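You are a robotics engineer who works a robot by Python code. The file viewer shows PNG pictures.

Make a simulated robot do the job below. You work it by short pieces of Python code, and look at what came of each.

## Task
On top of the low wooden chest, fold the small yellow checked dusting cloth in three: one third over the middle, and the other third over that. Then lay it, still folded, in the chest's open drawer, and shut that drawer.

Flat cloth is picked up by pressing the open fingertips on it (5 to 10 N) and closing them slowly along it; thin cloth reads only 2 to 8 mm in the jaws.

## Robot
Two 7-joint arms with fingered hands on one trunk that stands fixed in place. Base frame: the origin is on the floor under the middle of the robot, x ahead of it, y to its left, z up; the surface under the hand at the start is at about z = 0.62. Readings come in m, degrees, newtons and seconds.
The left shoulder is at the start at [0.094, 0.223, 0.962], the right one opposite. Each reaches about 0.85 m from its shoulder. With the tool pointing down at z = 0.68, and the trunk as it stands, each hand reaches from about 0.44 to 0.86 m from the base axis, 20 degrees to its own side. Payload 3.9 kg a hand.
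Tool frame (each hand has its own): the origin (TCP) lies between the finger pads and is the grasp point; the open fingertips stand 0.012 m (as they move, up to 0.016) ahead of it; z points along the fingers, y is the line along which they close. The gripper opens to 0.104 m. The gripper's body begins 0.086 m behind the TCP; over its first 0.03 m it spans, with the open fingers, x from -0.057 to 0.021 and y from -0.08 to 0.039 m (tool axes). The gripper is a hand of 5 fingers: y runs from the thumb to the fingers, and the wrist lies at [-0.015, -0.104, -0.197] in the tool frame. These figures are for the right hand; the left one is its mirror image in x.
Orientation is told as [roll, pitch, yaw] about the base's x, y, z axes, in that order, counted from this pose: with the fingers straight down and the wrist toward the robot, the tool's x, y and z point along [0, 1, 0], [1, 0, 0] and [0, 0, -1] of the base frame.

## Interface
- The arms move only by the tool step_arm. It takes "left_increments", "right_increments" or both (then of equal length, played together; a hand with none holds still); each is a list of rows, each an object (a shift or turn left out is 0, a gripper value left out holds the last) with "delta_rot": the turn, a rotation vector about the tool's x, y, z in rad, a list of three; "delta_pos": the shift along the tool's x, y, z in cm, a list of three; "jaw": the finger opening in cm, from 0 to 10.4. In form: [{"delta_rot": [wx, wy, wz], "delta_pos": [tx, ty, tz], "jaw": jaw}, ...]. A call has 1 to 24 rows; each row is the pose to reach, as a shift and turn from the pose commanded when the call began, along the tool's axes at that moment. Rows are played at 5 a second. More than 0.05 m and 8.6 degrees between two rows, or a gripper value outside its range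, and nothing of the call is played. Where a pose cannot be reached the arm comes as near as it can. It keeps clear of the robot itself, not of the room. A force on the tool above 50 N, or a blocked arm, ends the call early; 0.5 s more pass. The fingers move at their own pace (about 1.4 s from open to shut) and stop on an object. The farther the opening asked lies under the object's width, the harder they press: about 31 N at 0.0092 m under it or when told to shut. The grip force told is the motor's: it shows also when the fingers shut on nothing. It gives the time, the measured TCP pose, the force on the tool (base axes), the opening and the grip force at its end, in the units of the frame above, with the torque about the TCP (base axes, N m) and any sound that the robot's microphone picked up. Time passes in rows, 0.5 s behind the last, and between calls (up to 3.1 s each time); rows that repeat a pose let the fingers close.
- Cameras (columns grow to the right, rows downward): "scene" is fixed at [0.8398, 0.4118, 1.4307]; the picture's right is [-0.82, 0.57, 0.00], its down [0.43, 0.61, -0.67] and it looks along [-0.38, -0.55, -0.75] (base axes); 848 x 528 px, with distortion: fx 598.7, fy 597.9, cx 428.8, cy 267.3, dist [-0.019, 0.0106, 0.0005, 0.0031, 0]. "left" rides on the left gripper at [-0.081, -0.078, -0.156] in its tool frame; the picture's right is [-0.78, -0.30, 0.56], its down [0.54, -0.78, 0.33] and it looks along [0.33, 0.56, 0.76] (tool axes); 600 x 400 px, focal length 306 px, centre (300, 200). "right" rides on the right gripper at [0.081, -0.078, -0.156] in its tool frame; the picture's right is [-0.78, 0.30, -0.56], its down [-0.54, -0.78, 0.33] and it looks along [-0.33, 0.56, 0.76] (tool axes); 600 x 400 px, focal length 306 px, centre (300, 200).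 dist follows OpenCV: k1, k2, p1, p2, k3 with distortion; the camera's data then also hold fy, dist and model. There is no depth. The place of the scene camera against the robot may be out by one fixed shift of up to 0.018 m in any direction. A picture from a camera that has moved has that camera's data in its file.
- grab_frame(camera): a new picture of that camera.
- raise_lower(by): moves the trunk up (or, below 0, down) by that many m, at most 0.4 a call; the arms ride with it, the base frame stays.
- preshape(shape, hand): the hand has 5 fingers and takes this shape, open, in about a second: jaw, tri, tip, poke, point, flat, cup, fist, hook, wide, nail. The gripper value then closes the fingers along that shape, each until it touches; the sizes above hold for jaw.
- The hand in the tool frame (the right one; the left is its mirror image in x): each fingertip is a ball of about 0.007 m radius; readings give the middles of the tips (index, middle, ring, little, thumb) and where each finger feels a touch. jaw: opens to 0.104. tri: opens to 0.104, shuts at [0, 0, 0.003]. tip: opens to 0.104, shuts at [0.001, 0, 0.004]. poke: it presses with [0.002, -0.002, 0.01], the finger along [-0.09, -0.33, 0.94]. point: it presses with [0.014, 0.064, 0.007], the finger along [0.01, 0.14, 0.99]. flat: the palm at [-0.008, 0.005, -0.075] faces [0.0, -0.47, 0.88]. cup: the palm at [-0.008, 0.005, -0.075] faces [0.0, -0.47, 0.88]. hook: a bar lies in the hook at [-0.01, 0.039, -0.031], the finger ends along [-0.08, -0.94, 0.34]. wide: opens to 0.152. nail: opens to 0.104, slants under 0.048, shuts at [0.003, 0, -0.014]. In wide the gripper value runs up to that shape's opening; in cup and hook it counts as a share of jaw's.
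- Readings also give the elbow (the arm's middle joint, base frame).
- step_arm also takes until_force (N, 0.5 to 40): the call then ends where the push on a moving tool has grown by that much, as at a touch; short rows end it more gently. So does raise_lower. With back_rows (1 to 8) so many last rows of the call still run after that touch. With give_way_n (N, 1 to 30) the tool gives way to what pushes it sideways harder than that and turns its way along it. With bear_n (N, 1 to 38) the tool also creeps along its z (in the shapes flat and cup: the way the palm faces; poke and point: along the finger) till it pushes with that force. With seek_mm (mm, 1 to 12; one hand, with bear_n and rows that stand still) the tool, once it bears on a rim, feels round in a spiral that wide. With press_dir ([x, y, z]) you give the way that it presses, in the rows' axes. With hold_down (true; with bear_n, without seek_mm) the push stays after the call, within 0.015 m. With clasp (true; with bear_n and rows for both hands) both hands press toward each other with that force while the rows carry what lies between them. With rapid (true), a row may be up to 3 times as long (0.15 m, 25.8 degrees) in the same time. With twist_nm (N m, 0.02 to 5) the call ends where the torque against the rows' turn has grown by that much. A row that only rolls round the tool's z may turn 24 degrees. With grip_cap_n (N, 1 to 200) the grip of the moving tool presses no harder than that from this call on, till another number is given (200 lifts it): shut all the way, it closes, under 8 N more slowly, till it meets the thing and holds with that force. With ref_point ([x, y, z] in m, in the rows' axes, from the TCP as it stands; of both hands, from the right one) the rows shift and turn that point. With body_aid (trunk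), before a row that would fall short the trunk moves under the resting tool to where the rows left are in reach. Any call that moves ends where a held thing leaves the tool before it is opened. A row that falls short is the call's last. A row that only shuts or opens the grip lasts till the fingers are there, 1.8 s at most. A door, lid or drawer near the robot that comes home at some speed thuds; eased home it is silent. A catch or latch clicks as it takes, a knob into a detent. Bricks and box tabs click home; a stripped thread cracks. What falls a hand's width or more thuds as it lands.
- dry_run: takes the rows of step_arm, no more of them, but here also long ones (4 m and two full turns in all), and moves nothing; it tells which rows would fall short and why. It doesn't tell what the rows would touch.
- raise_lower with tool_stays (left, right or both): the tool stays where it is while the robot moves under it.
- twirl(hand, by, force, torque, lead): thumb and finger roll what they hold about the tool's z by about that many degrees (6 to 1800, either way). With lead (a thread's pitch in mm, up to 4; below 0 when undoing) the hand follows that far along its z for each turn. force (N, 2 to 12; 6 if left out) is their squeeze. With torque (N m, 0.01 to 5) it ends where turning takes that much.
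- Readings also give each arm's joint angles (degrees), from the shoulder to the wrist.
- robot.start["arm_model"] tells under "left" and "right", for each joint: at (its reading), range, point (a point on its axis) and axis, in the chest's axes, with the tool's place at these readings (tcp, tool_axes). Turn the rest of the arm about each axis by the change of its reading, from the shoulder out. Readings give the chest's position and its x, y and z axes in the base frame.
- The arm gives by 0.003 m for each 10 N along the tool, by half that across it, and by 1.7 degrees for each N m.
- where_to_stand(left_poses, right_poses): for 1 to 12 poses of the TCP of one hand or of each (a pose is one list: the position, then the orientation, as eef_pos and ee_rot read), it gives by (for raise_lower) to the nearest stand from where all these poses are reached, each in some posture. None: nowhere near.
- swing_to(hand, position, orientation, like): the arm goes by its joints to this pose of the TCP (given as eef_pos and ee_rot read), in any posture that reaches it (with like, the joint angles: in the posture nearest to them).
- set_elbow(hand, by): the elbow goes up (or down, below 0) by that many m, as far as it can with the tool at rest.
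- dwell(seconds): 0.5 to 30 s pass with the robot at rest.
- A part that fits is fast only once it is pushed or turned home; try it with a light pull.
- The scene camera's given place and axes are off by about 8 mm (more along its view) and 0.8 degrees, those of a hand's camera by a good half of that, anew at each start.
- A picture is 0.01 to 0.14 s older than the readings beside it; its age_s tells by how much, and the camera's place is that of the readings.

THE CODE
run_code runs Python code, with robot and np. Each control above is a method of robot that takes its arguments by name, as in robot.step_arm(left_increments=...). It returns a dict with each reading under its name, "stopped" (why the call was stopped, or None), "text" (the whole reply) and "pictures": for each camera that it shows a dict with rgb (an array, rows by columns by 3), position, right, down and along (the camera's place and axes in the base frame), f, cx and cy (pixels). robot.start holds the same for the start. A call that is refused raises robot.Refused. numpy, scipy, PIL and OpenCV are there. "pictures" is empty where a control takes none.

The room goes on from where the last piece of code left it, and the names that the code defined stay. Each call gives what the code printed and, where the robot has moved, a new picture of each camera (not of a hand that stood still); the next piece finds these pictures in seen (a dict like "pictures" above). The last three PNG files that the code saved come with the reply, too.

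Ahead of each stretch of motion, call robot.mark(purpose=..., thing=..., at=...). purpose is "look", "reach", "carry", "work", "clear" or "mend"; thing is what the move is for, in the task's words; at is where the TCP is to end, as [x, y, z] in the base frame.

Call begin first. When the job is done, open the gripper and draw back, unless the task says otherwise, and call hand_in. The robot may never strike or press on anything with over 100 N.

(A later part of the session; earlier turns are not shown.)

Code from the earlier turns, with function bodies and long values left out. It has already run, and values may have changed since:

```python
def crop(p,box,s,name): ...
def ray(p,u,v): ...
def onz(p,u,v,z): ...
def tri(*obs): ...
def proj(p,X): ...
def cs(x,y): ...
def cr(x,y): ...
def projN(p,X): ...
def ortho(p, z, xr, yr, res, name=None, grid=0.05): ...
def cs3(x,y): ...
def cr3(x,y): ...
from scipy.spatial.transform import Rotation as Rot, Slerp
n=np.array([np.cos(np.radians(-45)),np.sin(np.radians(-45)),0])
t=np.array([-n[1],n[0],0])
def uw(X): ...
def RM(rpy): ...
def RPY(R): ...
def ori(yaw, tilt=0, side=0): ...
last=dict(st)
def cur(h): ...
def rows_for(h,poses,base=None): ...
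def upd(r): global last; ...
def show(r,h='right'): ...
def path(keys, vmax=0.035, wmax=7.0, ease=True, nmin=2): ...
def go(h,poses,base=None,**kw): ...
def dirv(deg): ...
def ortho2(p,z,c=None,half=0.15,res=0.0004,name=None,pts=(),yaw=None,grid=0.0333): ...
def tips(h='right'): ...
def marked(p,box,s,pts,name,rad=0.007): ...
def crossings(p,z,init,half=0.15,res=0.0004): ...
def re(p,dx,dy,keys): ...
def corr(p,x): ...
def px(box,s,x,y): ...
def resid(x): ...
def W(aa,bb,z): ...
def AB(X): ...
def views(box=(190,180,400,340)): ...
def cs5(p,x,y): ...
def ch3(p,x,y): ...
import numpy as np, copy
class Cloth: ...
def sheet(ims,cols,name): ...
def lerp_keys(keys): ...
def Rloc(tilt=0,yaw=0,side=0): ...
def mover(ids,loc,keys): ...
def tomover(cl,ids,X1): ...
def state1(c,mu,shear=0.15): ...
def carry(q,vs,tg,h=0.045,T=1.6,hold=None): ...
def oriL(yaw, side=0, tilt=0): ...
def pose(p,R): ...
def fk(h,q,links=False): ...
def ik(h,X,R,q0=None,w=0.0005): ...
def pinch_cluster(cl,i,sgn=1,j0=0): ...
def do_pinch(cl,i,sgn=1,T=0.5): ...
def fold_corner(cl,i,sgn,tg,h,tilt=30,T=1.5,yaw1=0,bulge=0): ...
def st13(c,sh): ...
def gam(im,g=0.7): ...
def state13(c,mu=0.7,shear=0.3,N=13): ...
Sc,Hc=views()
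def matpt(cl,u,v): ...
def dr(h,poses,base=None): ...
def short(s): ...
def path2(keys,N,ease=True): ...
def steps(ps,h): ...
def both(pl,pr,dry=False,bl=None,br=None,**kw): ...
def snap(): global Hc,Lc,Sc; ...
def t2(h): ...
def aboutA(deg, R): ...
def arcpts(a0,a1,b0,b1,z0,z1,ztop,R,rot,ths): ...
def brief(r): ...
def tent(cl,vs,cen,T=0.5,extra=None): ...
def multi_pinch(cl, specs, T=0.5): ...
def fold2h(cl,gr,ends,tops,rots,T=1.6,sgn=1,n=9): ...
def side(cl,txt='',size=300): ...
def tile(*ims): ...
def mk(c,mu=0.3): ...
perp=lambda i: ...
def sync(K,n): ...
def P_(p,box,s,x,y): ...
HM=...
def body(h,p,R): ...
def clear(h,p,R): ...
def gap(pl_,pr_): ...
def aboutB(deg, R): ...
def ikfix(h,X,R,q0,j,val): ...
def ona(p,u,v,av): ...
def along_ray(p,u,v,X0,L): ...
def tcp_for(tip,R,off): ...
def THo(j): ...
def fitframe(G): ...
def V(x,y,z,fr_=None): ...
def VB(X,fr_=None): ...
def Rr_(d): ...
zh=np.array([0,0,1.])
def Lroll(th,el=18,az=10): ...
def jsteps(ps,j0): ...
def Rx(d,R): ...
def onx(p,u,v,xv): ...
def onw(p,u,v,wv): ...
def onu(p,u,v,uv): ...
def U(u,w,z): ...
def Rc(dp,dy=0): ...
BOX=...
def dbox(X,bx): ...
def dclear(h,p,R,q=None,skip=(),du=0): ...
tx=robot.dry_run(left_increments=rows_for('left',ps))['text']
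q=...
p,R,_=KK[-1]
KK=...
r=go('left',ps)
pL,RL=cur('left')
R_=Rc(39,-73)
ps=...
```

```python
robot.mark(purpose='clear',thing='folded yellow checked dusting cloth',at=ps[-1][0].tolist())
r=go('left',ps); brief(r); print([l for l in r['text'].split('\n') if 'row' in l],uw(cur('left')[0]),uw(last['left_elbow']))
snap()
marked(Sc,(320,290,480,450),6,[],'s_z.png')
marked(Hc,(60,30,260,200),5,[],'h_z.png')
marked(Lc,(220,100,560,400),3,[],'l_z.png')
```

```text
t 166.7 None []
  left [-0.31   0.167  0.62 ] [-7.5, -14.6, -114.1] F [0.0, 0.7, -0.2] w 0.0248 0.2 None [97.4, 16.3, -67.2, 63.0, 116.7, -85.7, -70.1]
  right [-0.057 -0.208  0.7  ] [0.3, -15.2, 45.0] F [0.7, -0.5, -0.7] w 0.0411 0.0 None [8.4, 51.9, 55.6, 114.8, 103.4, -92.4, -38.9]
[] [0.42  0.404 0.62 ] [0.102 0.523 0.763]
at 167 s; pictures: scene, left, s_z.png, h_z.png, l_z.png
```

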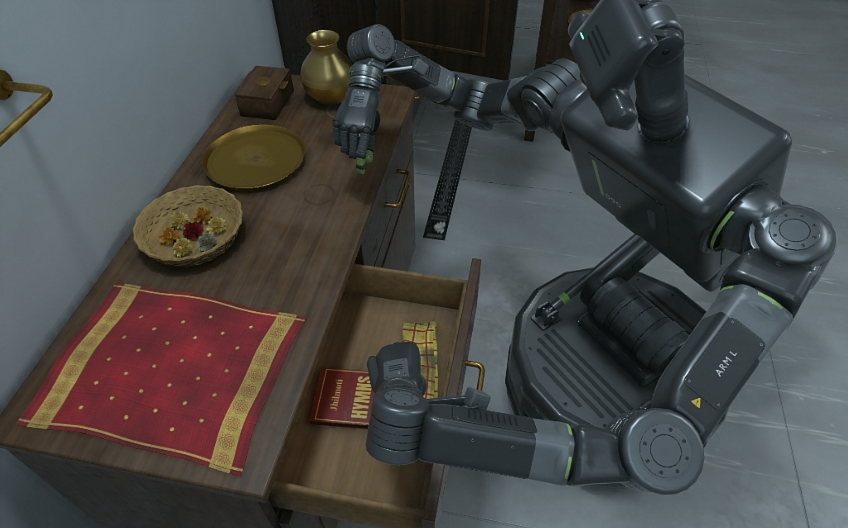

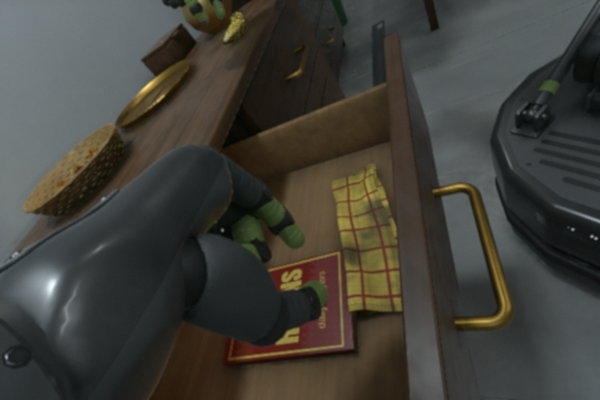

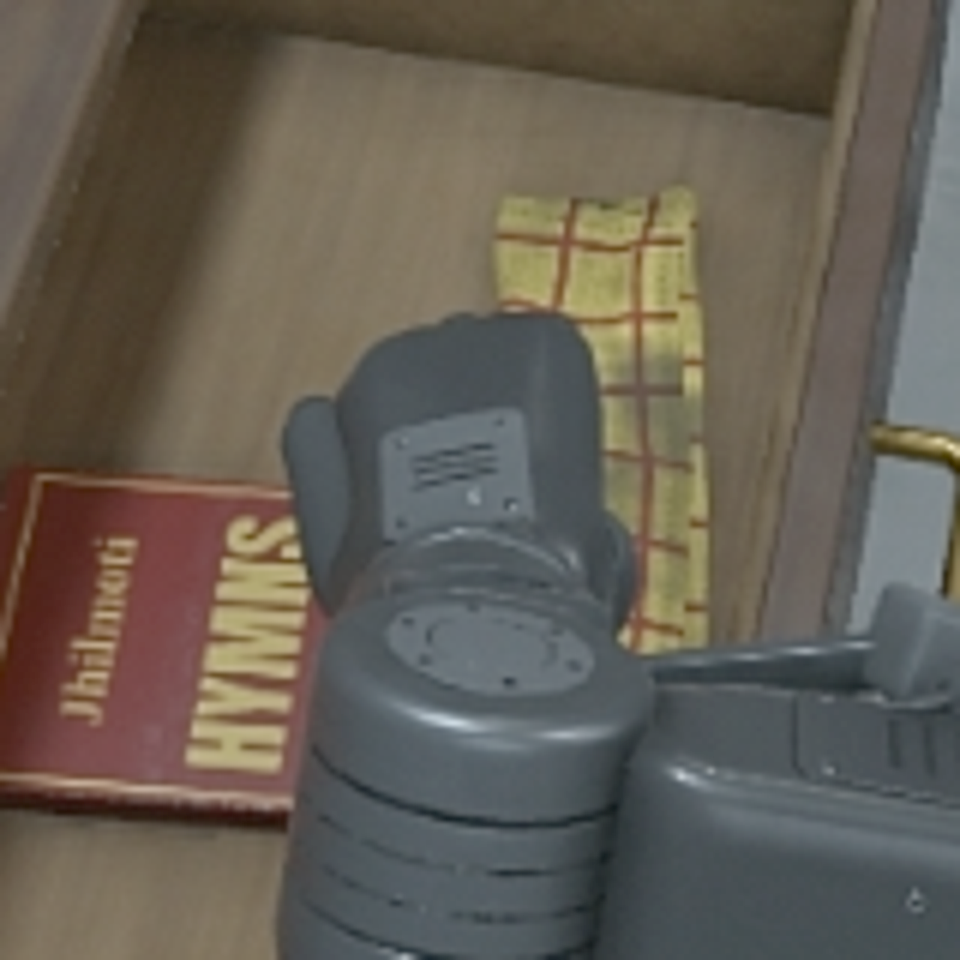

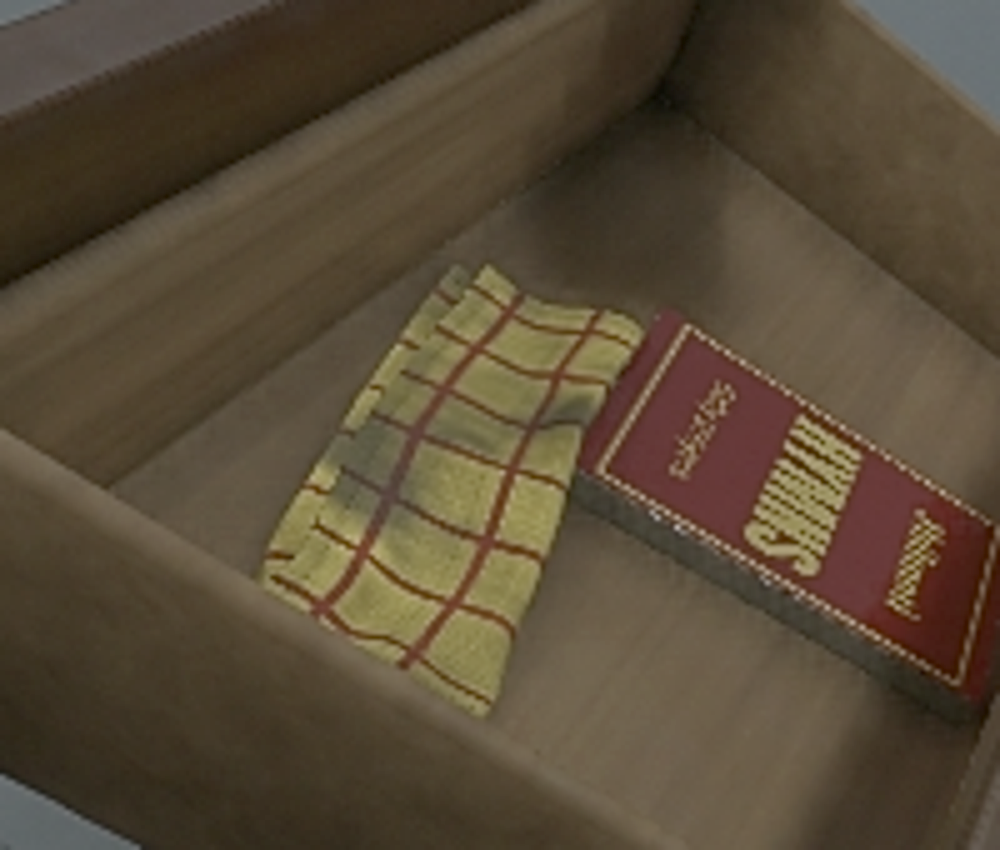

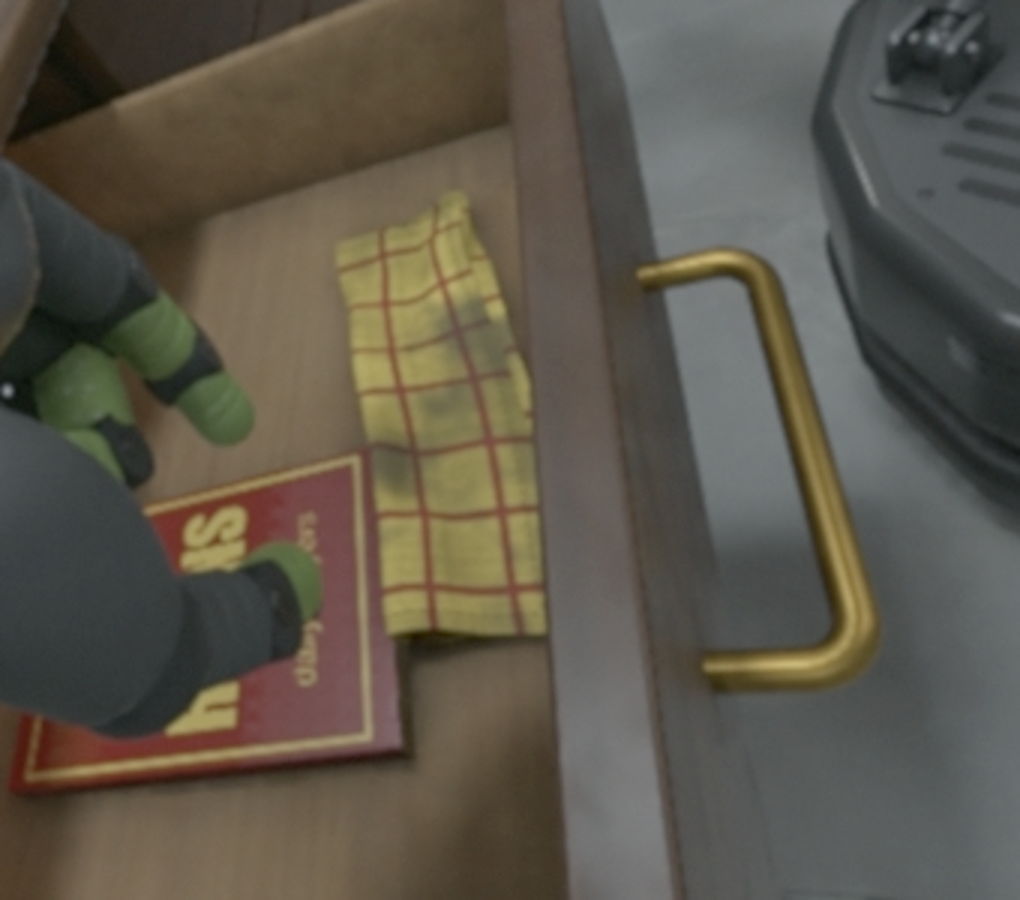

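```python
import inspect
print(last.keys())
print(last['text'])
snap()
from PIL import Image
Image.fromarray(Sc['rgb']).save('s.png'); Image.fromarray(Hc['rgb']).save('r.png'); Image.fromarray(Lc['rgb']).save('l.png')
```

```text
dict_keys(['stopped', 'text', 't', 'left_eef_pos', 'left_ee_rot', 'left_wrist_force', 'left_wrist_torque', 'left_grip_width', 'left_finger_force', 'left_shape', 'left_fingertips', 'left_joint angles', 'left_elbow', 'right_eef_pos', 'right_ee_rot', 'right_wrist_force', 'right_wrist_torque', 'right_grip_width', 'right_finger_force', 'right_shape', 'right_fingertips', 'right_joint angles', 'right_elbow', 'trunk travel left (down, up)', 'chest position', 'chest axes', 'pictures', 'arm_model', "right joints allow a turn about the tool's z of", 'stopped in row 8 (right hand)', 'left_mean force', 'right_mean force', 'stopped in row 13 (right hand)', 'stopped in row 5 (right hand)', "left joints allow a turn about the tool's z of", 'left_touch', 'stopped in row 9 (left hand)', 'right_touch', 'right hand out of reach, approached as far as the arm can'])
t: 166.7
left_eef_pos: [0.5829, -0.0115, 0.6204]
left_ee_rot: [-7.5, -14.6, -114.1]
left_wrist_force: [0.0, 0.7, -0.2]
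left_wrist_torque: [0.02, -0.01, 0.01]
left_grip_width: 0.0248
left_finger_force: 0.2
left_shape: tip
left_fingertips: [[0.0004, 0.0193, 0.0044], [0.0088, -0.0025, -0.0471], [0.025, -0.0069, -0.0549], [0.0357, -0.0093, -0.062], [-0.0001, -0.0201, 0.0027]]
left_joint angles: [97.4, 16.3, -67.2, 63.0, 116.7, -85.7, -70.1]
left_elbow: [0.4419, 0.298, 0.7634]
right_eef_pos: [0.4184, -0.4323, 0.6998]
right_ee_rot: [0.3, -15.2, 45.0]
right_wrist_force: [0.7, -0.5, -0.7]
right_wrist_torque: [0.02, 0.04, -0.01]
right_grip_width: 0.0411
right_finger_force: 0.0
right_shape: tip
right_fingertips: [[-0.0003, 0.0274, 0.0033], [-0.0093, -0.0038, -0.0475], [-0.0252, -0.0065, -0.0564], [-0.0361, -0.0077, -0.0625], [-0.0003, -0.0279, 0.0028]]
right_joint angles: [8.4, 51.9, 55.6, 114.8, 103.4, -92.4, -38.9]
right_elbow: [0.0855, -0.4913, 0.68]
left joints allow a turn about the tool's z of: [50.0, -240.0]
trunk travel left (down, up): [-0.025, 0.367]
chest position: [0.1044, -0.0003, 0.8793]
chest axes: [[0.8896, 0.0007, -0.4568], [0.0, 1.0, 0.0017], [0.4568, -0.0015, 0.8896]]
at 167 s; pictures: s.png, r.png, l.png
```

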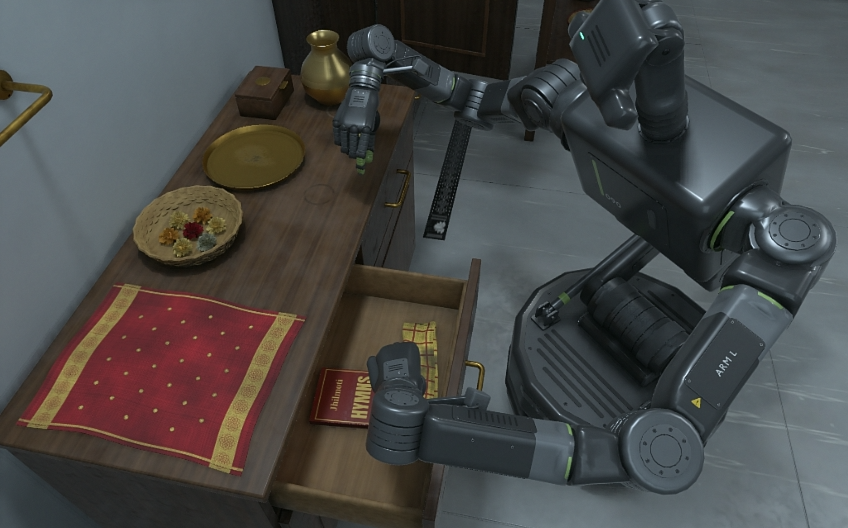

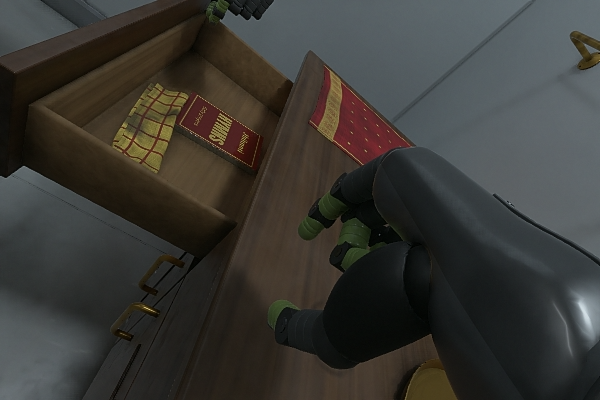

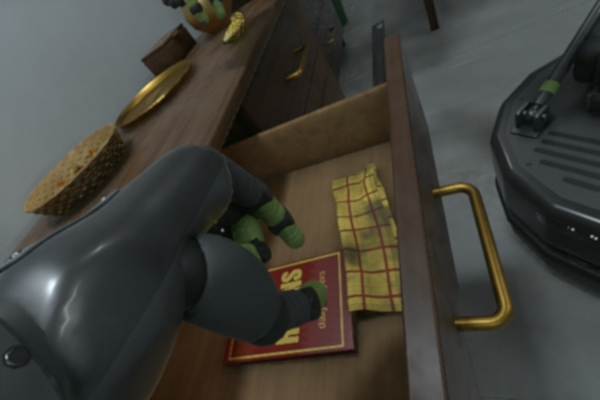

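```python
print(BOX)
p0,R0=cur('left')
for w,z in [(0.35,0.53),(0.35,0.56),(0.25,0.55)]:
  for yaw,tilt in [(-50,45),(-70,45),(-90,45),(-70,30),(-60,55)]:
    R=ori(yaw,tilt)
    u0=0.29 if z<0.54 else 0.33
    u1=0.55 if z<0.54 else 0.59
    ps=[(U(0.29,w,0.64),R),(U(u0,w,z),R),(U((u0+u1)/2,w,z),R),(U(u1,w,z),R)]
    print(w,z,yaw,tilt,dr('left',ps))
```

```text
{'panel': ([0.352, 0.11, 0.43], [0.372, 0.61, 0.587]), 'front': ([0.37, 0.115, 0.45], [0.386, 0.59, 0.562]), 'rwall': ([0.37, 0.115, 0.45], [0.8, 0.131, 0.562]), 'lwall': ([0.37, 0.572, 0.45], [0.8, 0.59, 0.562]), 'floor': ([0.37, 0.115, 0.44], [0.8, 0.59, 0.464]), 'book': ([0.45, 0.307, 0.46], [0.613, 0.43, 0.479]), 'top': ([0.582, -0.5, 0.595], [1.1, 0.63, 0.623]), 'handle': ([0.314, 0.29, 0.514], [0.352, 0.41, 0.528])}
0.35 0.53 -50 45 every row is in reach | 
0.35 0.53 -70 45 every row is in reach | 
0.35 0.53 -90 45 every row is in reach | 
0.35 0.53 -70 30 every row is in reach | 
0.35 0.53 -60 55 every row is in reach | 
0.35 0.56 -50 45 every row is in reach | 
0.35 0.56 -70 45 every row is in reach | 
0.35 0.56 -90 45 every row is in reach | 
0.35 0.56 -70 30 every row is in reach | 
0.35 0.56 -60 55 every row is in reach | 
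0.25 0.55 -50 45 left : row 1, 2 (row 1: the arm would meet the robot's body; short by 0.018 m and 7.0 degrees; another posture of the arm reaches the last pose; ) | 
0.25 0.55 -70 45 every row is in reach | 
0.25 0.55 -90 45 every row is in reach | 
0.25 0.55 -70 30 every row is in reach | 
0.25 0.55 -60 55 left : row 1 (row 1: joint 2 at its end ; short by 0.014 m and 5.0 degrees; another posture of the arm reaches the last pose; ) |
at 167 s; pictures: scene
```

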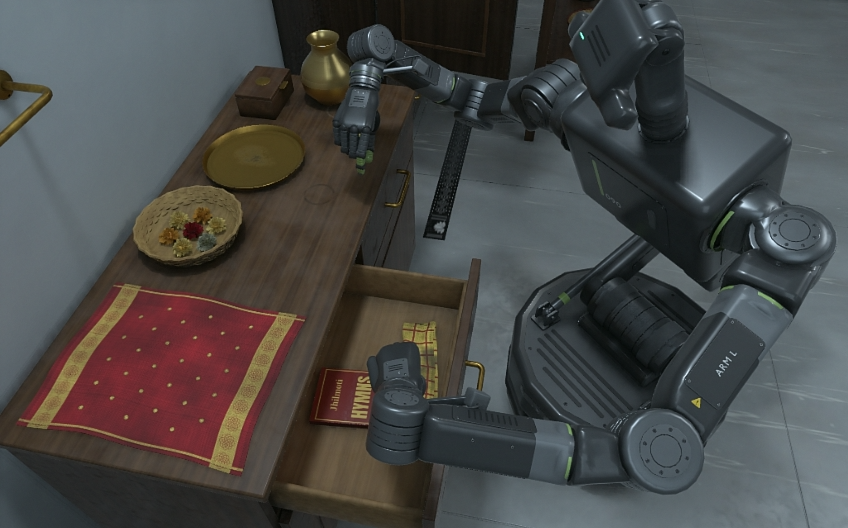

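```python
print(HM)
CP=np.array(last['chest position']); CA=np.array(last['chest axes']).T
print(fk('left',last['left_joint angles'])[0], p0)
for w,z in [(0.44,0.53),(0.44,0.54),(0.25,0.53),(0.35,0.555)]:
  for yaw,tilt in [(-50,45),(-60,50),(-70,45),(-70,55),(-60,60),(-85,45)]:
    R=ori(yaw,tilt)
    ps=[(U(0.31,w,0.62),R),(U(0.315,w,z),R),(U(0.46,w,z),R),(U(0.60,w,z),R)]
    print(w,z,yaw,tilt,dr('left',ps)[:120],dclear('left',U(0.585,w,z),R,du=0.245))
```

```text
{'idx tip': (0.001, 0.008, 0.003, 0.007), 'idx dip': (0.002, 0.02, -0.013, 0.009), 'idx pip': (0.005, 0.034, -0.038, 0.01), 'idx mcp': (0.012, 0.028, -0.08, 0.012), 'mid pip': (-0.011, 0.03, -0.038, 0.01), 'mid dip': (-0.01, 0.006, -0.036, 0.009), 'ring pip': (-0.028, 0.028, -0.042, 0.01), 'ring dip': (-0.026, 0.004, -0.042, 0.009), 'lit pip': (-0.046, 0.02, -0.047, 0.01), 'lit mcp': (-0.047, 0.015, -0.08, 0.011), 'th tip': (0, -0.008, 0.002, 0.007), 'th ip': (0.002, -0.022, -0.02, 0.01), 'th mcp': (0.004, -0.04, -0.05, 0.014), 'th base': (0, -0.06, -0.095, 0.021), 'wrist': (-0.015, -0.104, -0.197, 0.045), 'cam': (0.081, -0.078, -0.156, 0.025)}
[ 0.581 -0.009  0.624] [ 0.583 -0.011  0.62 ]
0.44 0.53 -50 45 every row is in reach |  [(-0.008, 'th base', 'top'), (-0.007, 'lit pip', 'top'), (-0.0, 'th tip', 'panel')]
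0.44 0.53 -60 50 every row is in reach |  [(-0.014, 'th base', 'top'), (-0.001, 'th ip', 'panel'), (-0.001, 'th tip', 'panel')]
0.44 0.53 -70 45 every row is in reach |  [(-0.021, 'th base', 'top'), (-0.012, 'th mcp', 'panel'), (-0.006, 'th ip', 'panel')]
0.44 0.53 -70 55 every row is in reach |  [(-0.02, 'th base', 'top'), (-0.005, 'th mcp', 'panel'), (-0.004, 'th ip', 'panel')]
0.44 0.53 -60 60 every row is in reach |  [(-0.001, 'th tip', 'panel'), (-0.0, 'th base', 'top'), (0.002, 'th ip', 'panel')]
0.44 0.53 -85 45 every row is in reach |  [(-0.024, 'cam', 'top'), (-0.021, 'th base', 'top'), (-0.014, 'th mcp', 'panel')]
0.44 0.54 -50 45 every row is in reach |  [(-0.01, 'lit pip', 'top'), (-0.008, 'th base', 'top'), (-0.002, 'ring dip', 'top')]
0.44 0.54 -60 50 every row is in reach |  [(-0.014, 'th base', 'top'), (-0.002, 'th mcp', 'top'), (-0.001, 'th ip', 'panel')]
0.44 0.54 -70 45 every row is in reach |  [(-0.019, 'th base', 'top'), (-0.012, 'th mcp', 'panel'), (-0.006, 'th ip', 'panel')]
0.44 0.54 -70 55 every row is in reach |  [(-0.02, 'th base', 'top'), (-0.005, 'th mcp', 'panel'), (-0.004, 'th ip', 'panel')]
0.44 0.54 -60 60 every row is in reach |  [(-0.001, 'th tip', 'panel'), (-0.0, 'th base', 'top'), (0.002, 'th ip', 'panel')]
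0.44 0.54 -85 45 every row is in reach |  [(-0.019, 'th base', 'top'), (-0.014, 'cam', 'top'), (-0.014, 'th mcp', 'panel')]
0.25 0.53 -50 45 left : row 1, 2 (row 1: joint 2 at its end ; short by 0.007 m and 3.0 degrees; another posture of the arm reaches the la [(-0.008, 'th base', 'top'), (-0.007, 'lit pip', 'top'), (-0.0, 'th tip', 'panel')]
0.25 0.53 -60 50 every row is in reach |  [(-0.014, 'th base', 'top'), (-0.001, 'th ip', 'panel'), (-0.001, 'th tip', 'panel')]
0.25 0.53 -70 45 every row is in reach |  [(-0.021, 'th base', 'top'), (-0.012, 'th mcp', 'panel'), (-0.006, 'th ip', 'panel')]
0.25 0.53 -70 55 every row is in reach |  [(-0.02, 'th base', 'top'), (-0.005, 'th mcp', 'panel'), (-0.004, 'th ip', 'panel')]
0.25 0.53 -60 60 left : row 1 (row 1: joint 2 at its end ; short by 0.006 m and 2.0 degrees; another posture of the arm reaches the last  [(-0.001, 'th tip', 'panel'), (-0.0, 'th base', 'top'), (0.002, 'th ip', 'panel')]
0.25 0.53 -85 45 every row is in reach |  [(-0.024, 'cam', 'top'), (-0.021, 'th base', 'top'), (-0.014, 'th mcp', 'panel')]
0.35 0.555 -50 45 every row is in reach |  [(-0.01, 'lit pip', 'top'), (-0.01, 'th mcp', 'top'), (-0.006, 'ring dip', 'top')]
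0.35 0.555 -60 50 every row is in reach |  [(-0.014, 'th mcp', 'top'), (-0.004, 'th base', 'top'), (-0.001, 'ring dip', 'top')]
0.35 0.555 -70 45 every row is in reach |  [(-0.014, 'th mcp', 'top'), (-0.006, 'th ip', 'panel'), (-0.004, 'ring dip', 'top')]
0.35 0.555 -70 55 every row is in reach |  [(-0.014, 'th mcp', 'top'), (-0.009, 'th base', 'top'), (-0.004, 'th ip', 'panel')]
0.35 0.555 -60 60 every row is in reach |  [(-0.008, 'th mcp', 'top'), (-0.001, 'th tip', 'panel'), (0.002, 'th base', 'top')]
0.35 0.555 -85 45 every row is in reach |  [(-0.014, 'th mcp', 'top'), (-0.01, 'th ip', 'panel'), (-0.004, 'th base', 'top')]
at 167 s; pictures: scene
```

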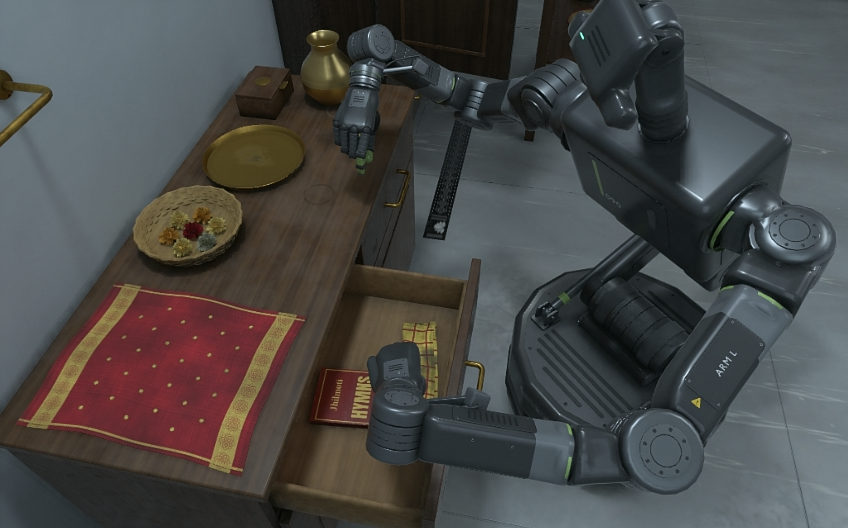

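```python
print(n,t,zh); R=ori(-50,45); print(R); print(RM([0,-45,-50])); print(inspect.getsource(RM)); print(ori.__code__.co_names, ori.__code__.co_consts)
for k,(X,r_) in body('left',U(0.585,0.44,0.53),R).items(): print(k,uw(X))
print(uw(p0),R0)
```

```text
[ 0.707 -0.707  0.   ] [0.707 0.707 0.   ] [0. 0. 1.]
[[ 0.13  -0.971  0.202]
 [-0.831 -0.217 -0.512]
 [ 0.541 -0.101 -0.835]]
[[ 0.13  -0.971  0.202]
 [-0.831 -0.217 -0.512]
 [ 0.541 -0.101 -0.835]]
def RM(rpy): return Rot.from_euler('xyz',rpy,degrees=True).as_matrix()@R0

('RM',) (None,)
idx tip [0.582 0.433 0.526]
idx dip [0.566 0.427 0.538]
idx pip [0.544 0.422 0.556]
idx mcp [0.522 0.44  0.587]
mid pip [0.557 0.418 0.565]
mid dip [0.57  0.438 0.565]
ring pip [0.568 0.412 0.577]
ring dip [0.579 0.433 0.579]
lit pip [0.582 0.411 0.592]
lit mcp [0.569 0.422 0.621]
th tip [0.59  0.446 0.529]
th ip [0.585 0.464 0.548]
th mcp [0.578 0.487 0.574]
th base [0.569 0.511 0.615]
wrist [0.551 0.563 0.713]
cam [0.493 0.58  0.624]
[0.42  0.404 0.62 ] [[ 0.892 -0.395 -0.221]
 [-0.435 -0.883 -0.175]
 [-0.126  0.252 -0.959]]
at 167 s; pictures: none, as the robot has not moved
```

```python
R0=np.array([[0,1,0],[1,0,0],[0,0,-1.]])
pc,Rcur=cur('left'); xk,Rk=fk('left',last['left_joint angles'])
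print('fk check',xk-pc,np.degrees(Rot.from_matrix(Rk@Rcur.T).magnitude()))
print(ori(-45,45))
for w_,z_ in [(0.44,0.53),(0.25,0.53),(0.35,0.555)]:
  for yaw,tilt in [(-50,45),(-60,50),(-70,45),(-70,55),(-60,60),(-85,45),(-70,35)]:
    Rq=ori(yaw,tilt)
    ps=[(U(0.31,w_,0.62),Rq),(U(0.315,w_,z_),Rq),(U(0.46,w_,z_),Rq),(U(0.60,w_,z_),Rq)]
    print(w_,z_,yaw,tilt,dr('left',ps)[:130],dclear('left',U(0.585,w_,z_),Rq,du=0.245))
```

```text
fk check [-0.002  0.003  0.003] 0.1419409388434034
[[ 0.707  0.5    0.5  ]
 [ 0.707 -0.5   -0.5  ]
 [ 0.     0.707 -0.707]]
0.44 0.53 -50 45 every row is in reach |  [(-0.003, 'idx tip', 'panel'), (-0.002, 'idx dip', 'panel'), (0.004, 'idx pip', 'top')]
0.44 0.53 -60 50 every row is in reach |  [(-0.002, 'idx tip', 'panel'), (0.001, 'idx dip', 'panel'), (0.005, 'idx pip', 'top')]
0.44 0.53 -70 45 every row is in reach |  [(-0.002, 'idx tip', 'panel'), (-0.001, 'idx dip', 'panel'), (-0.001, 'ring pip', 'panel')]
0.44 0.53 -70 55 every row is in reach |  [(-0.001, 'idx tip', 'panel'), (0.003, 'idx dip', 'panel'), (0.007, 'lit pip', 'panel')]
0.44 0.53 -60 60 every row is in reach |  [(-0.001, 'idx tip', 'panel'), (0.005, 'idx dip', 'panel'), (0.007, 'th tip', 'panel')]
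0.44 0.53 -85 45 left : row 4 (row 4: the arm is stretched; short by 0.039 m and 0.0 degrees; NO; it does with the tool turned by [22.0, -13.0, 15. [(-0.01, 'lit pip', 'panel'), (-0.009, 'lit mcp', 'top'), (-0.008, 'ring pip', 'panel')]
0.44 0.53 -70 35 every row is in reach |  [(-0.009, 'ring pip', 'panel'), (-0.008, 'lit pip', 'panel'), (-0.005, 'mid pip', 'panel')]
0.25 0.53 -50 45 every row is in reach |  [(-0.003, 'idx tip', 'panel'), (-0.002, 'idx dip', 'panel'), (0.004, 'idx pip', 'top')]
0.25 0.53 -60 50 every row is in reach |  [(-0.002, 'idx tip', 'panel'), (0.001, 'idx dip', 'panel'), (0.005, 'idx pip', 'top')]
0.25 0.53 -70 45 every row is in reach |  [(-0.002, 'idx tip', 'panel'), (-0.001, 'idx dip', 'panel'), (-0.001, 'ring pip', 'panel')]
0.25 0.53 -70 55 every row is in reach |  [(-0.001, 'idx tip', 'panel'), (0.003, 'idx dip', 'panel'), (0.007, 'lit pip', 'panel')]
0.25 0.53 -60 60 every row is in reach |  [(-0.001, 'idx tip', 'panel'), (0.005, 'idx dip', 'panel'), (0.007, 'th tip', 'panel')]
0.25 0.53 -85 45 every row is in reach |  [(-0.01, 'lit pip', 'panel'), (-0.009, 'lit mcp', 'top'), (-0.008, 'ring pip', 'panel')]
0.25 0.53 -70 35 every row is in reach |  [(-0.009, 'ring pip', 'panel'), (-0.008, 'lit pip', 'panel'), (-0.005, 'mid pip', 'panel')]
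0.35 0.555 -50 45 every row is in reach |  [(-0.01, 'idx pip', 'top'), (-0.008, 'mid pip', 'top'), (-0.006, 'ring pip', 'top')]
0.35 0.555 -60 50 every row is in reach |  [(-0.007, 'ring pip', 'top'), (-0.006, 'mid pip', 'top'), (-0.005, 'idx pip', 'top')]
0.35 0.555 -70 45 every row is in reach |  [(-0.01, 'lit pip', 'top'), (-0.01, 'mid pip', 'top'), (-0.01, 'ring pip', 'top')]
0.35 0.555 -70 55 every row is in reach |  [(-0.008, 'lit pip', 'top'), (-0.008, 'ring pip', 'top'), (-0.005, 'mid pip', 'top')]
0.35 0.555 -60 60 every row is in reach |  [(-0.001, 'idx tip', 'panel'), (0.001, 'mid pip', 'top'), (0.001, 'ring pip', 'top')]
0.35 0.555 -85 45 every row is in reach |  [(-0.01, 'lit pip', 'top'), (-0.01, 'mid pip', 'top'), (-0.01, 'ring pip', 'top')]
0.35 0.555 -70 35 every row is in reach |  [(-0.01, 'idx pip', 'top'), (-0.01, 'lit pip', 'top'), (-0.01, 'mid pip', 'top')]
at 167 s; pictures: scene
```

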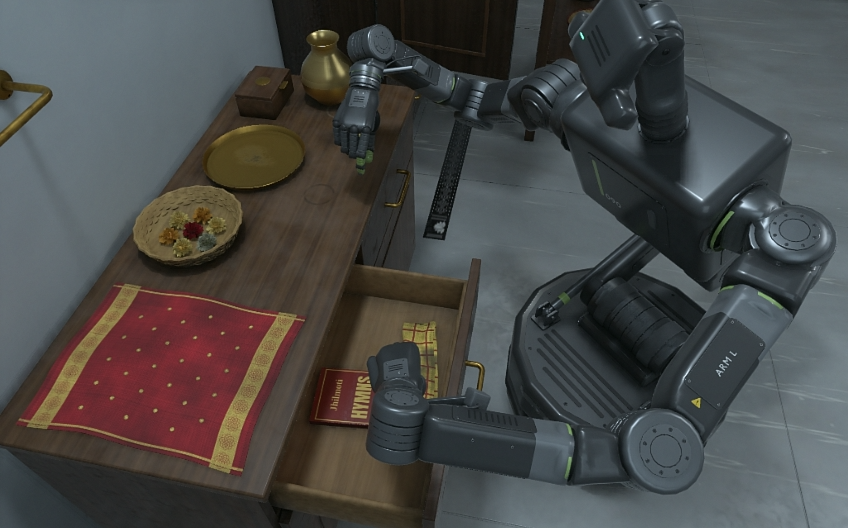

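```python
Rp=ori(-58,60); WP=0.452; ZP=0.525
pc,Rcur=cur('left')
sl_=Slerp([0,1],Rot.from_matrix([Rcur,Rp]))
keys=[(pc,Rcur,2.4),(U(0.36,0.425,0.632),sl_(0.35).as_matrix(),1.2),(U(0.312,0.445,0.595),sl_(0.72).as_matrix(),0.0),(U(0.322,WP,ZP),Rp,0.0)]
psA=jsteps(path2(keys,14),2.4)
print(steps(psA,'left'), dr('left',psA))
q_=last['left_joint angles']
for p_,R_,j_ in psA:
    q_,e_,m_=ik('left',p_,R_,q_); print(uw(p_),j_,round(e_,4),round(m_),dclear('left',p_,R_,q_)[:2])
print(dr('left',psA+[(U(u_,WP,ZP),Rp) for u_ in np.linspace(0.35,0.61,9)]))
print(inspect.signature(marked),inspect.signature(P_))
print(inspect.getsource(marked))
```

```text
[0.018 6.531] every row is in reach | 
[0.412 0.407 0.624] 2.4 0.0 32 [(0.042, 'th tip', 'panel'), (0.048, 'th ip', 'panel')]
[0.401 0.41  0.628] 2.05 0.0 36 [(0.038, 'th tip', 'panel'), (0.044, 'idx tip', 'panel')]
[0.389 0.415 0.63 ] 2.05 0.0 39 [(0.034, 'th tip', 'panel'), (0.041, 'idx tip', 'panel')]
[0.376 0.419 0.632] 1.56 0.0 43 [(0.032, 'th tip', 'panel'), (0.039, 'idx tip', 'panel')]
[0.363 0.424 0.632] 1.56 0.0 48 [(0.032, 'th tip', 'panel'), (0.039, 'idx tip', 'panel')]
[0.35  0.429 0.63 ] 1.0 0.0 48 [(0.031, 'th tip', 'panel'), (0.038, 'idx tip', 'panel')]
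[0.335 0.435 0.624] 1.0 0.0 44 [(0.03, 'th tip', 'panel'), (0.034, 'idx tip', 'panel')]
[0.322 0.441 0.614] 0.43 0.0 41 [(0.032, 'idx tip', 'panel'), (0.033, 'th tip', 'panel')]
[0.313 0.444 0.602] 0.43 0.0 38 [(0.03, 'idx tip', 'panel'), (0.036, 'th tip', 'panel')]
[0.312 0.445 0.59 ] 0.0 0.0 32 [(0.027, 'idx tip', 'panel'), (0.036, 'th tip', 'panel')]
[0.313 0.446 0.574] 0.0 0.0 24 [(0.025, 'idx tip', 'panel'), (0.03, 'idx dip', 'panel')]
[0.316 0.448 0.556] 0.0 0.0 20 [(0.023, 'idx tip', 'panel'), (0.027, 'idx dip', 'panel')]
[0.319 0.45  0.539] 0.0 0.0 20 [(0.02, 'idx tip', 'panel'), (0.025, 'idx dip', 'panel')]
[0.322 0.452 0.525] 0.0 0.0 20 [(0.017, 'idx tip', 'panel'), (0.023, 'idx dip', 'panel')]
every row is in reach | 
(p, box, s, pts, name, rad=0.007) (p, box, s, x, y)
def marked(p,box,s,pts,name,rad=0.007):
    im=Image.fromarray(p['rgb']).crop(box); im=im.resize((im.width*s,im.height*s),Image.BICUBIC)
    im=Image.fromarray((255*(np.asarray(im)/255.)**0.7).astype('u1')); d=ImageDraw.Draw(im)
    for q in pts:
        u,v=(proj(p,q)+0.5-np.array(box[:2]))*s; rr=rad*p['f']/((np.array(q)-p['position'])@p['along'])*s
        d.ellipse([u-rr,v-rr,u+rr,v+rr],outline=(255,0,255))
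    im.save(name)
at 167 s; pictures: scene
```

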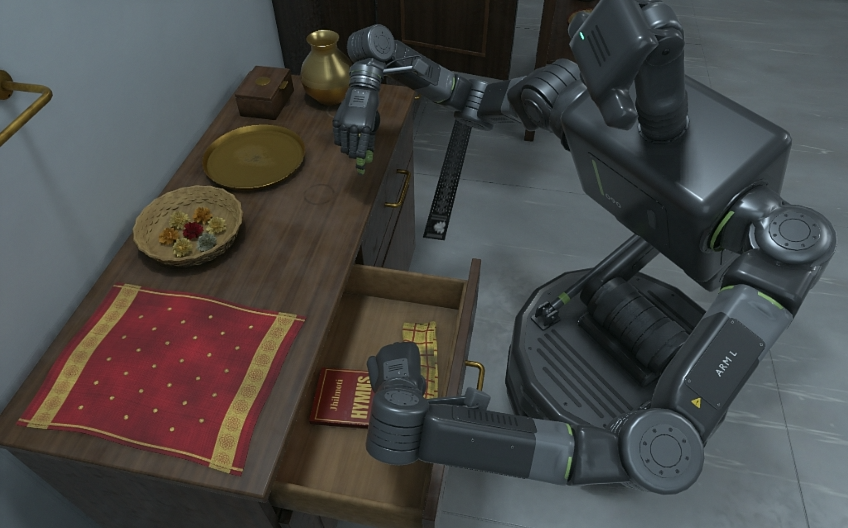

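```python
pts=[U(0.352,0.29,0.52),U(0.352,0.41,0.52),U(0.32,0.29,0.52),U(0.32,0.41,0.52),U(0.352,WP,ZP),U(0.352,0.3,0.587),U(0.352,0.45,0.587)]
marked(Lc,(300,100,600,400),3,pts,'a.png',0.005)
marked(Sc,(380,300,560,528),4,pts,'b.png',0.005)
```

```text
at 167 s; pictures: a.png, b.png
```

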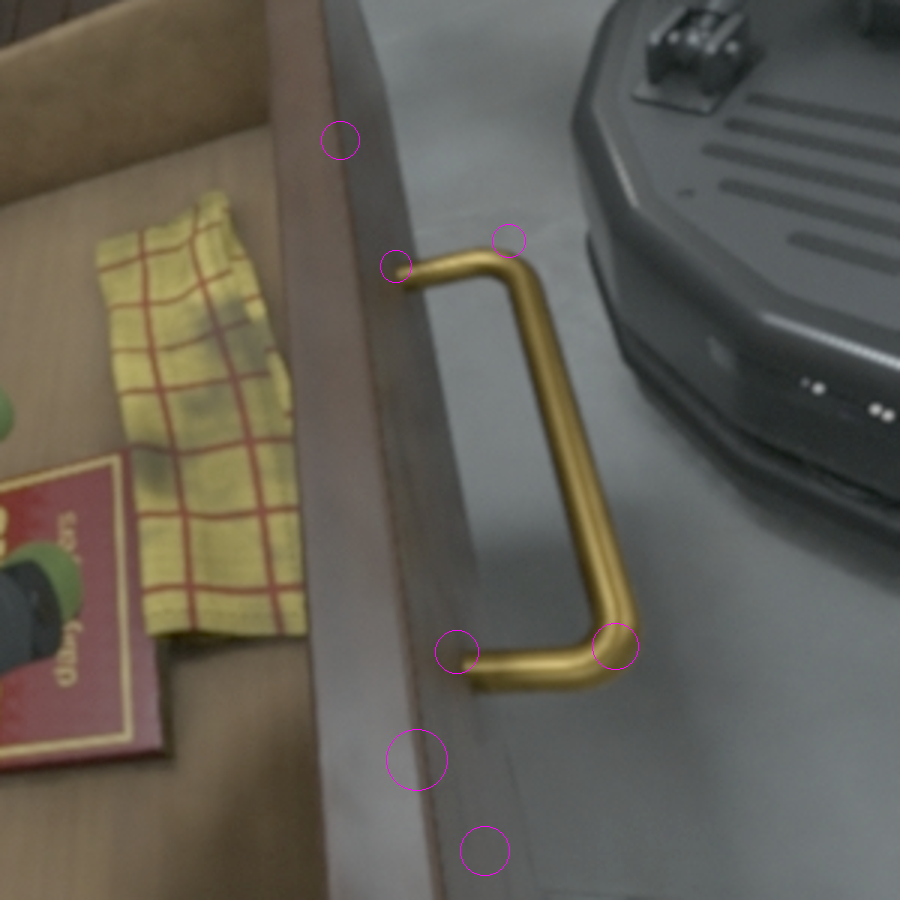

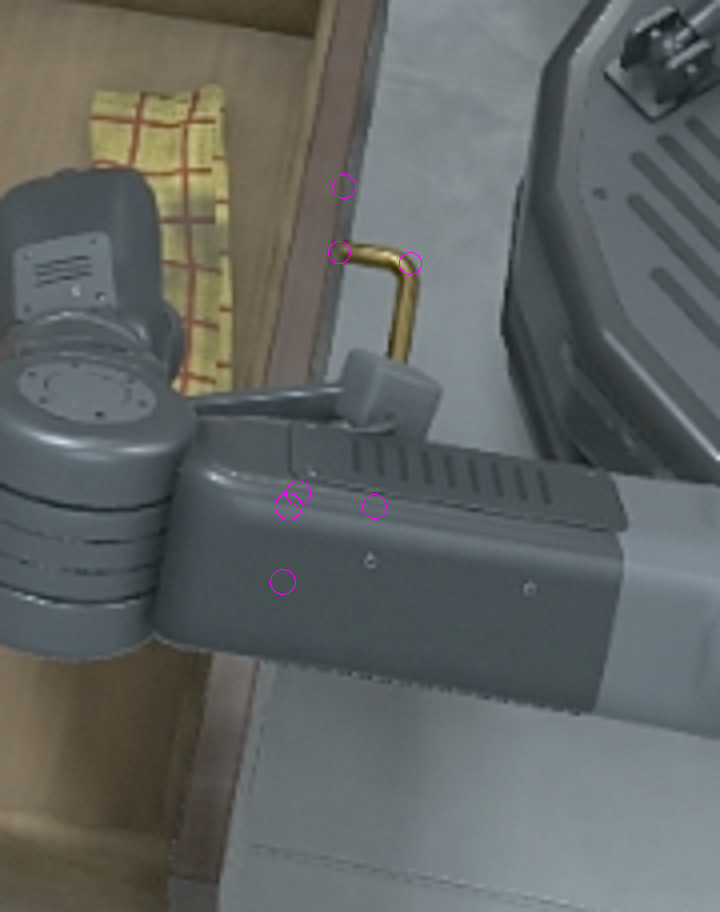

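```python
WP=0.455
keys[-1]=(U(0.325,WP,ZP),Rp,0.0); keys[-2]=(U(0.312,0.448,0.595),sl_(0.72).as_matrix(),0.0)
psA=jsteps(path2(keys,13),2.4); print(steps(psA,'left'))
robot.mark(purpose='reach',thing="the chest's open drawer",at=U(0.325,WP,ZP).tolist())
r=go('left',psA); brief(r); print(uw(cur('left')[0]))
```

```text
[0.02  7.052]
t 170.6 None []
  left [-0.411  0.198  0.526] [0.2, -60.0, -57.8] F [0.1, 0.1, -0.3] w 0.0 10.9 None [28.9, 32.9, -23.4, 95.6, 140.8, -37.3, -109.6]
  right [-0.058 -0.208  0.7  ] [0.3, -15.2, 45.0] F [-0.3, 0.3, 0.1] w 0.0411 0.2 None [8.4, 52.0, 55.4, 114.7, 103.4, -92.4, -38.9]
[0.326 0.453 0.526]
at 171 s; pictures: scene, left
```

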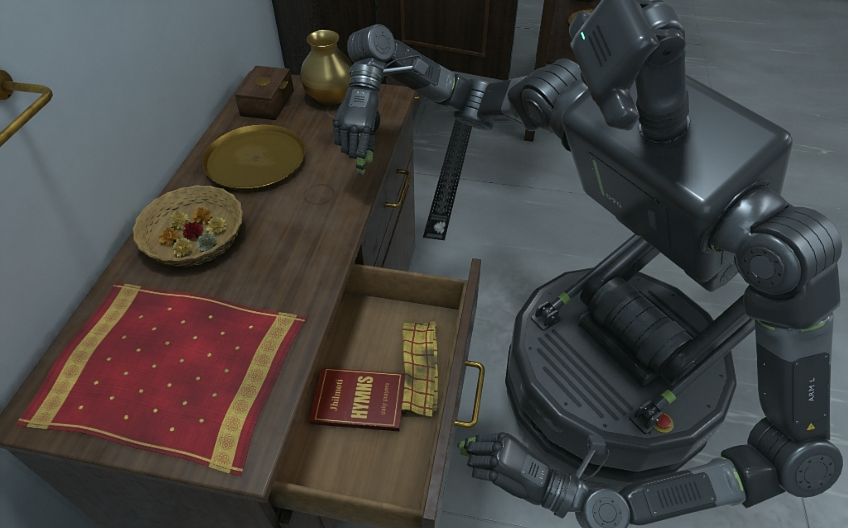

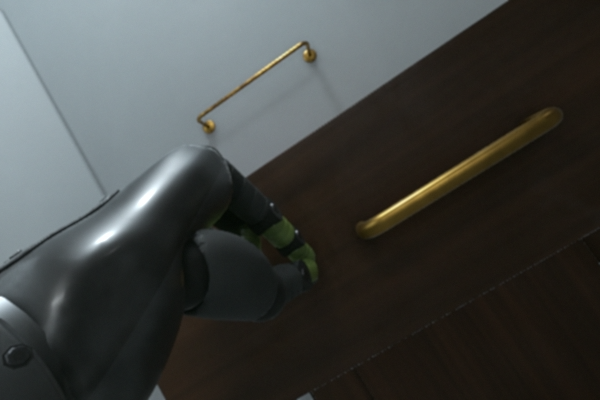

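```python
N=20
x_=np.arange(1,N+1)/N; s_=0.35*x_+0.65*(3*x_**2-2*x_**3)
psB=[(U(0.326+(0.548-0.326)*v,WP,ZP),Rp) for v in s_]
print(steps(psB,'left'),dr('left',psB))
robot.mark(purpose='work',thing="the chest's open drawer (push it shut)",at=U(0.585,WP,ZP).tolist())
r=go('left',psB); brief(r); print(uw(cur('left')[0]), uw(np.array(r['left_wrist_force'])))
print([l for l in r['text'].split('\n') if 'sound' in l or 'hear' in l])
snap(); Image.fromarray(Hc['rgb']).save('r.png')
```

```text
[0.015 0.386] every row is in reach | 
t 174.9 None []
  left [-0.195  0.241  0.524] [0.0, -59.9, -58.3] F [-2.5, 4.0, 0.5] w 0.0 10.8 None [59.7, 5.9, -33.4, 55.4, 134.5, -38.1, -113.0]
  right [-0.058 -0.208  0.7  ] [0.3, -15.2, 45.0] F [0.1, -0.3, -0.2] w 0.0411 0.1 None [8.4, 51.9, 55.5, 114.8, 103.4, -92.4, -38.9]
[0.546 0.456 0.524] [-4.596  1.061  0.5  ]
[]
at 175 s; pictures: scene, left, r.png
```

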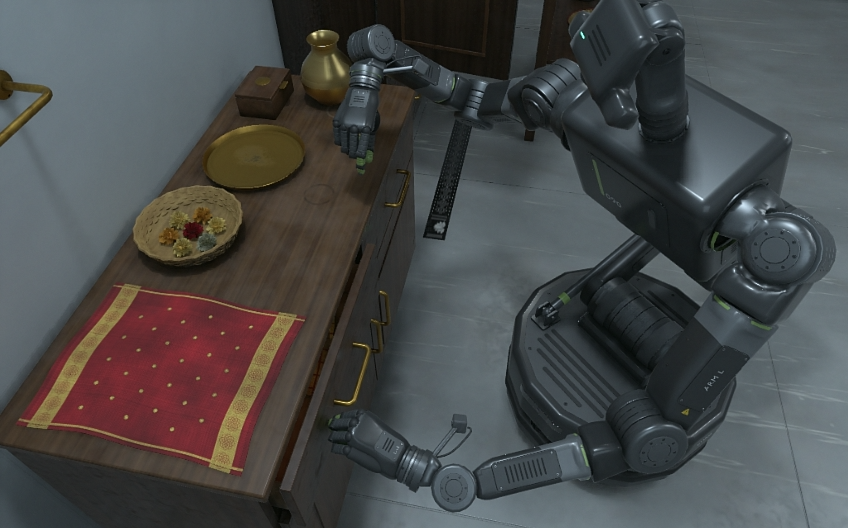

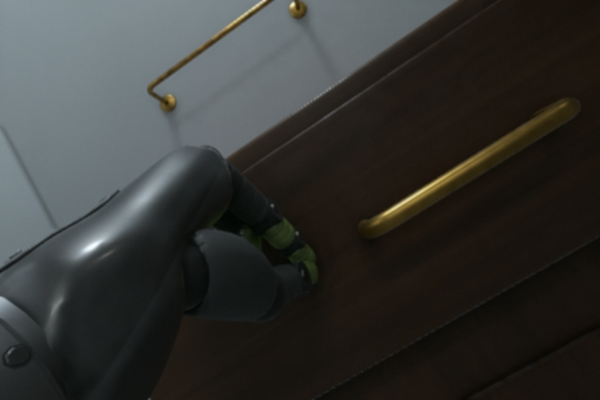

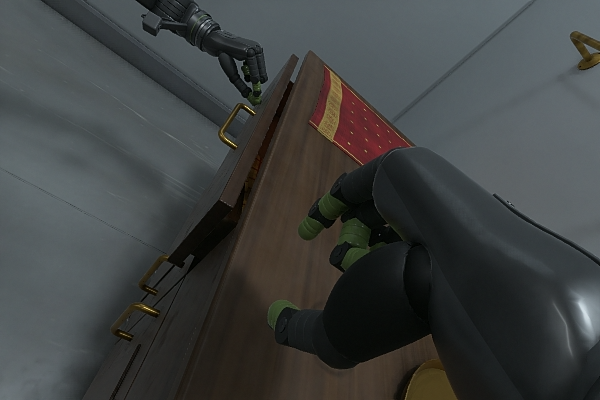

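```python
psC=[(U(u_,WP,ZP),Rp) for u_ in np.arange(0.550,0.6105,0.004)]
print(dr('left',psC))
r=go('left',psC,until_force=9); brief(r); print(uw(cur('left')[0]), uw(np.array(r['left_wrist_force'])), r['left_wrist_torque'])
print(r['text'][:600])
snap(); Image.fromarray(Hc['rgb']).save('r.png')
```

```text
every row is in reach | 
t 177.6 stopped in row 11 (left hand): the force on the tool changed by as much as was asked; the commanded pose now lies on the row's line, as far along as the tool got []
  left [-0.163  0.245  0.524] [0.0, -59.8, -58.4] F [-3.0, 3.7, -0.6] w 0.0 10.3 None [64.6, 0.2, -31.4, 44.8, 133.9, -40.6, -116.4]
  right [-0.057 -0.208  0.7  ] [0.2, -15.2, 44.8] F [-0.2, -0.7, 0.2] w 0.0411 0.1 None [8.4, 51.9, 55.6, 114.8, 103.4, -92.4, -38.9]
[0.579 0.455 0.524] [-4.738  0.495 -0.6  ] [0.03, 0.03, -0.01]
t: 177.6
left_eef_pos: [0.7308, -0.088, 0.5242]
left_ee_rot: [0.0, -59.8, -58.4]
left_wrist_force: [-3.0, 3.7, -0.6]
left_wrist_torque: [0.03, 0.03, -0.01]
left_grip_width: 0.0
left_finger_force: 10.3
left_shape: tip
left_fingertips: [[-0.0022, 0.0007, 0.0033], [0.0086, -0.003, -0.0587], [0.0254, -0.0056, -0.0655], [0.0378, -0.0057, -0.0702], [0.0015, -0.0068, 0.0031]]
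left_joint angles: [64.6, 0.2, -31.4, 44.8, 133.9, -40.6, -116.4]
left_elbow: [0.3502, 0.2138, 0.6103]
right_eef_pos: [0.418, -0.4326, 0.7001]
right_ee_rot: [0.2, -15.2, 44.8]
right_wrist_force: [-0.2, -0.7, 0.2]
right_wrist_tor
at 178 s; pictures: scene, left, r.png
```

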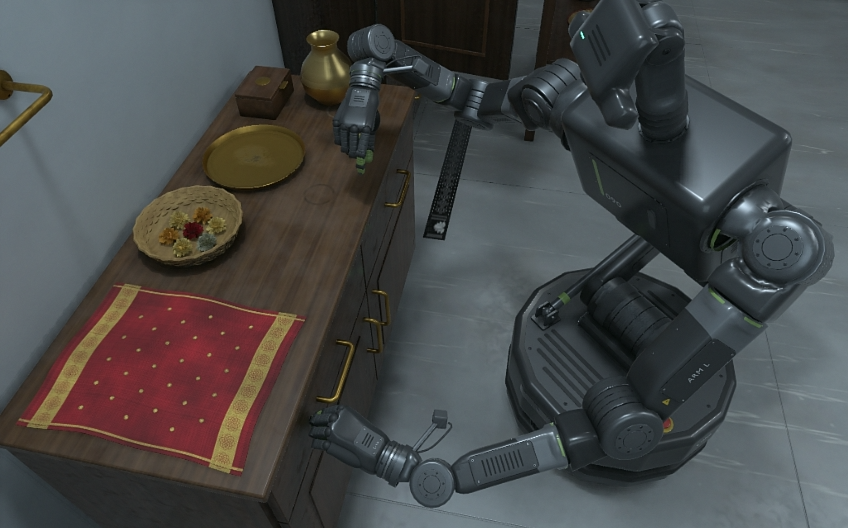

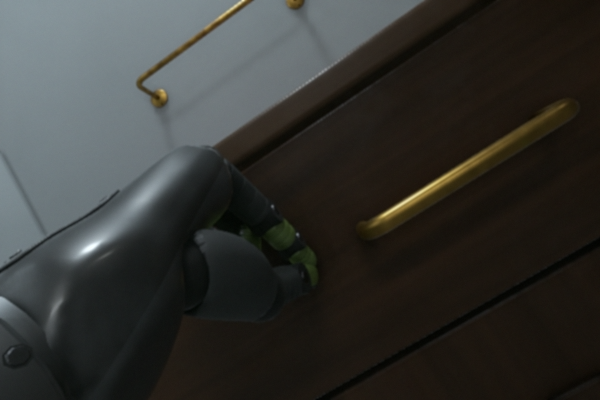

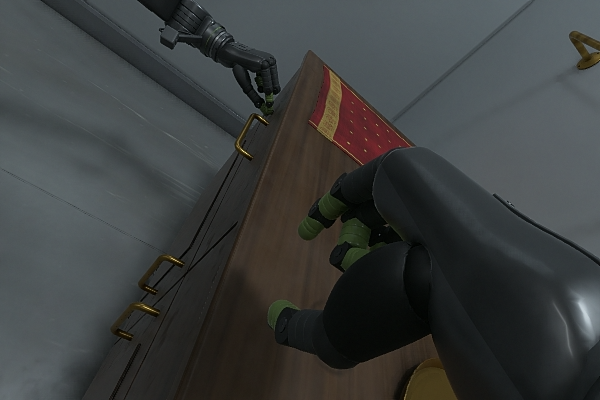

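```python
marked(Hc,(90,40,330,360),4,[],'a.png'); marked(Sc,(250,160,440,528),3,[],'b.png')
```

```text
at 178 s; pictures: a.png, b.png
```

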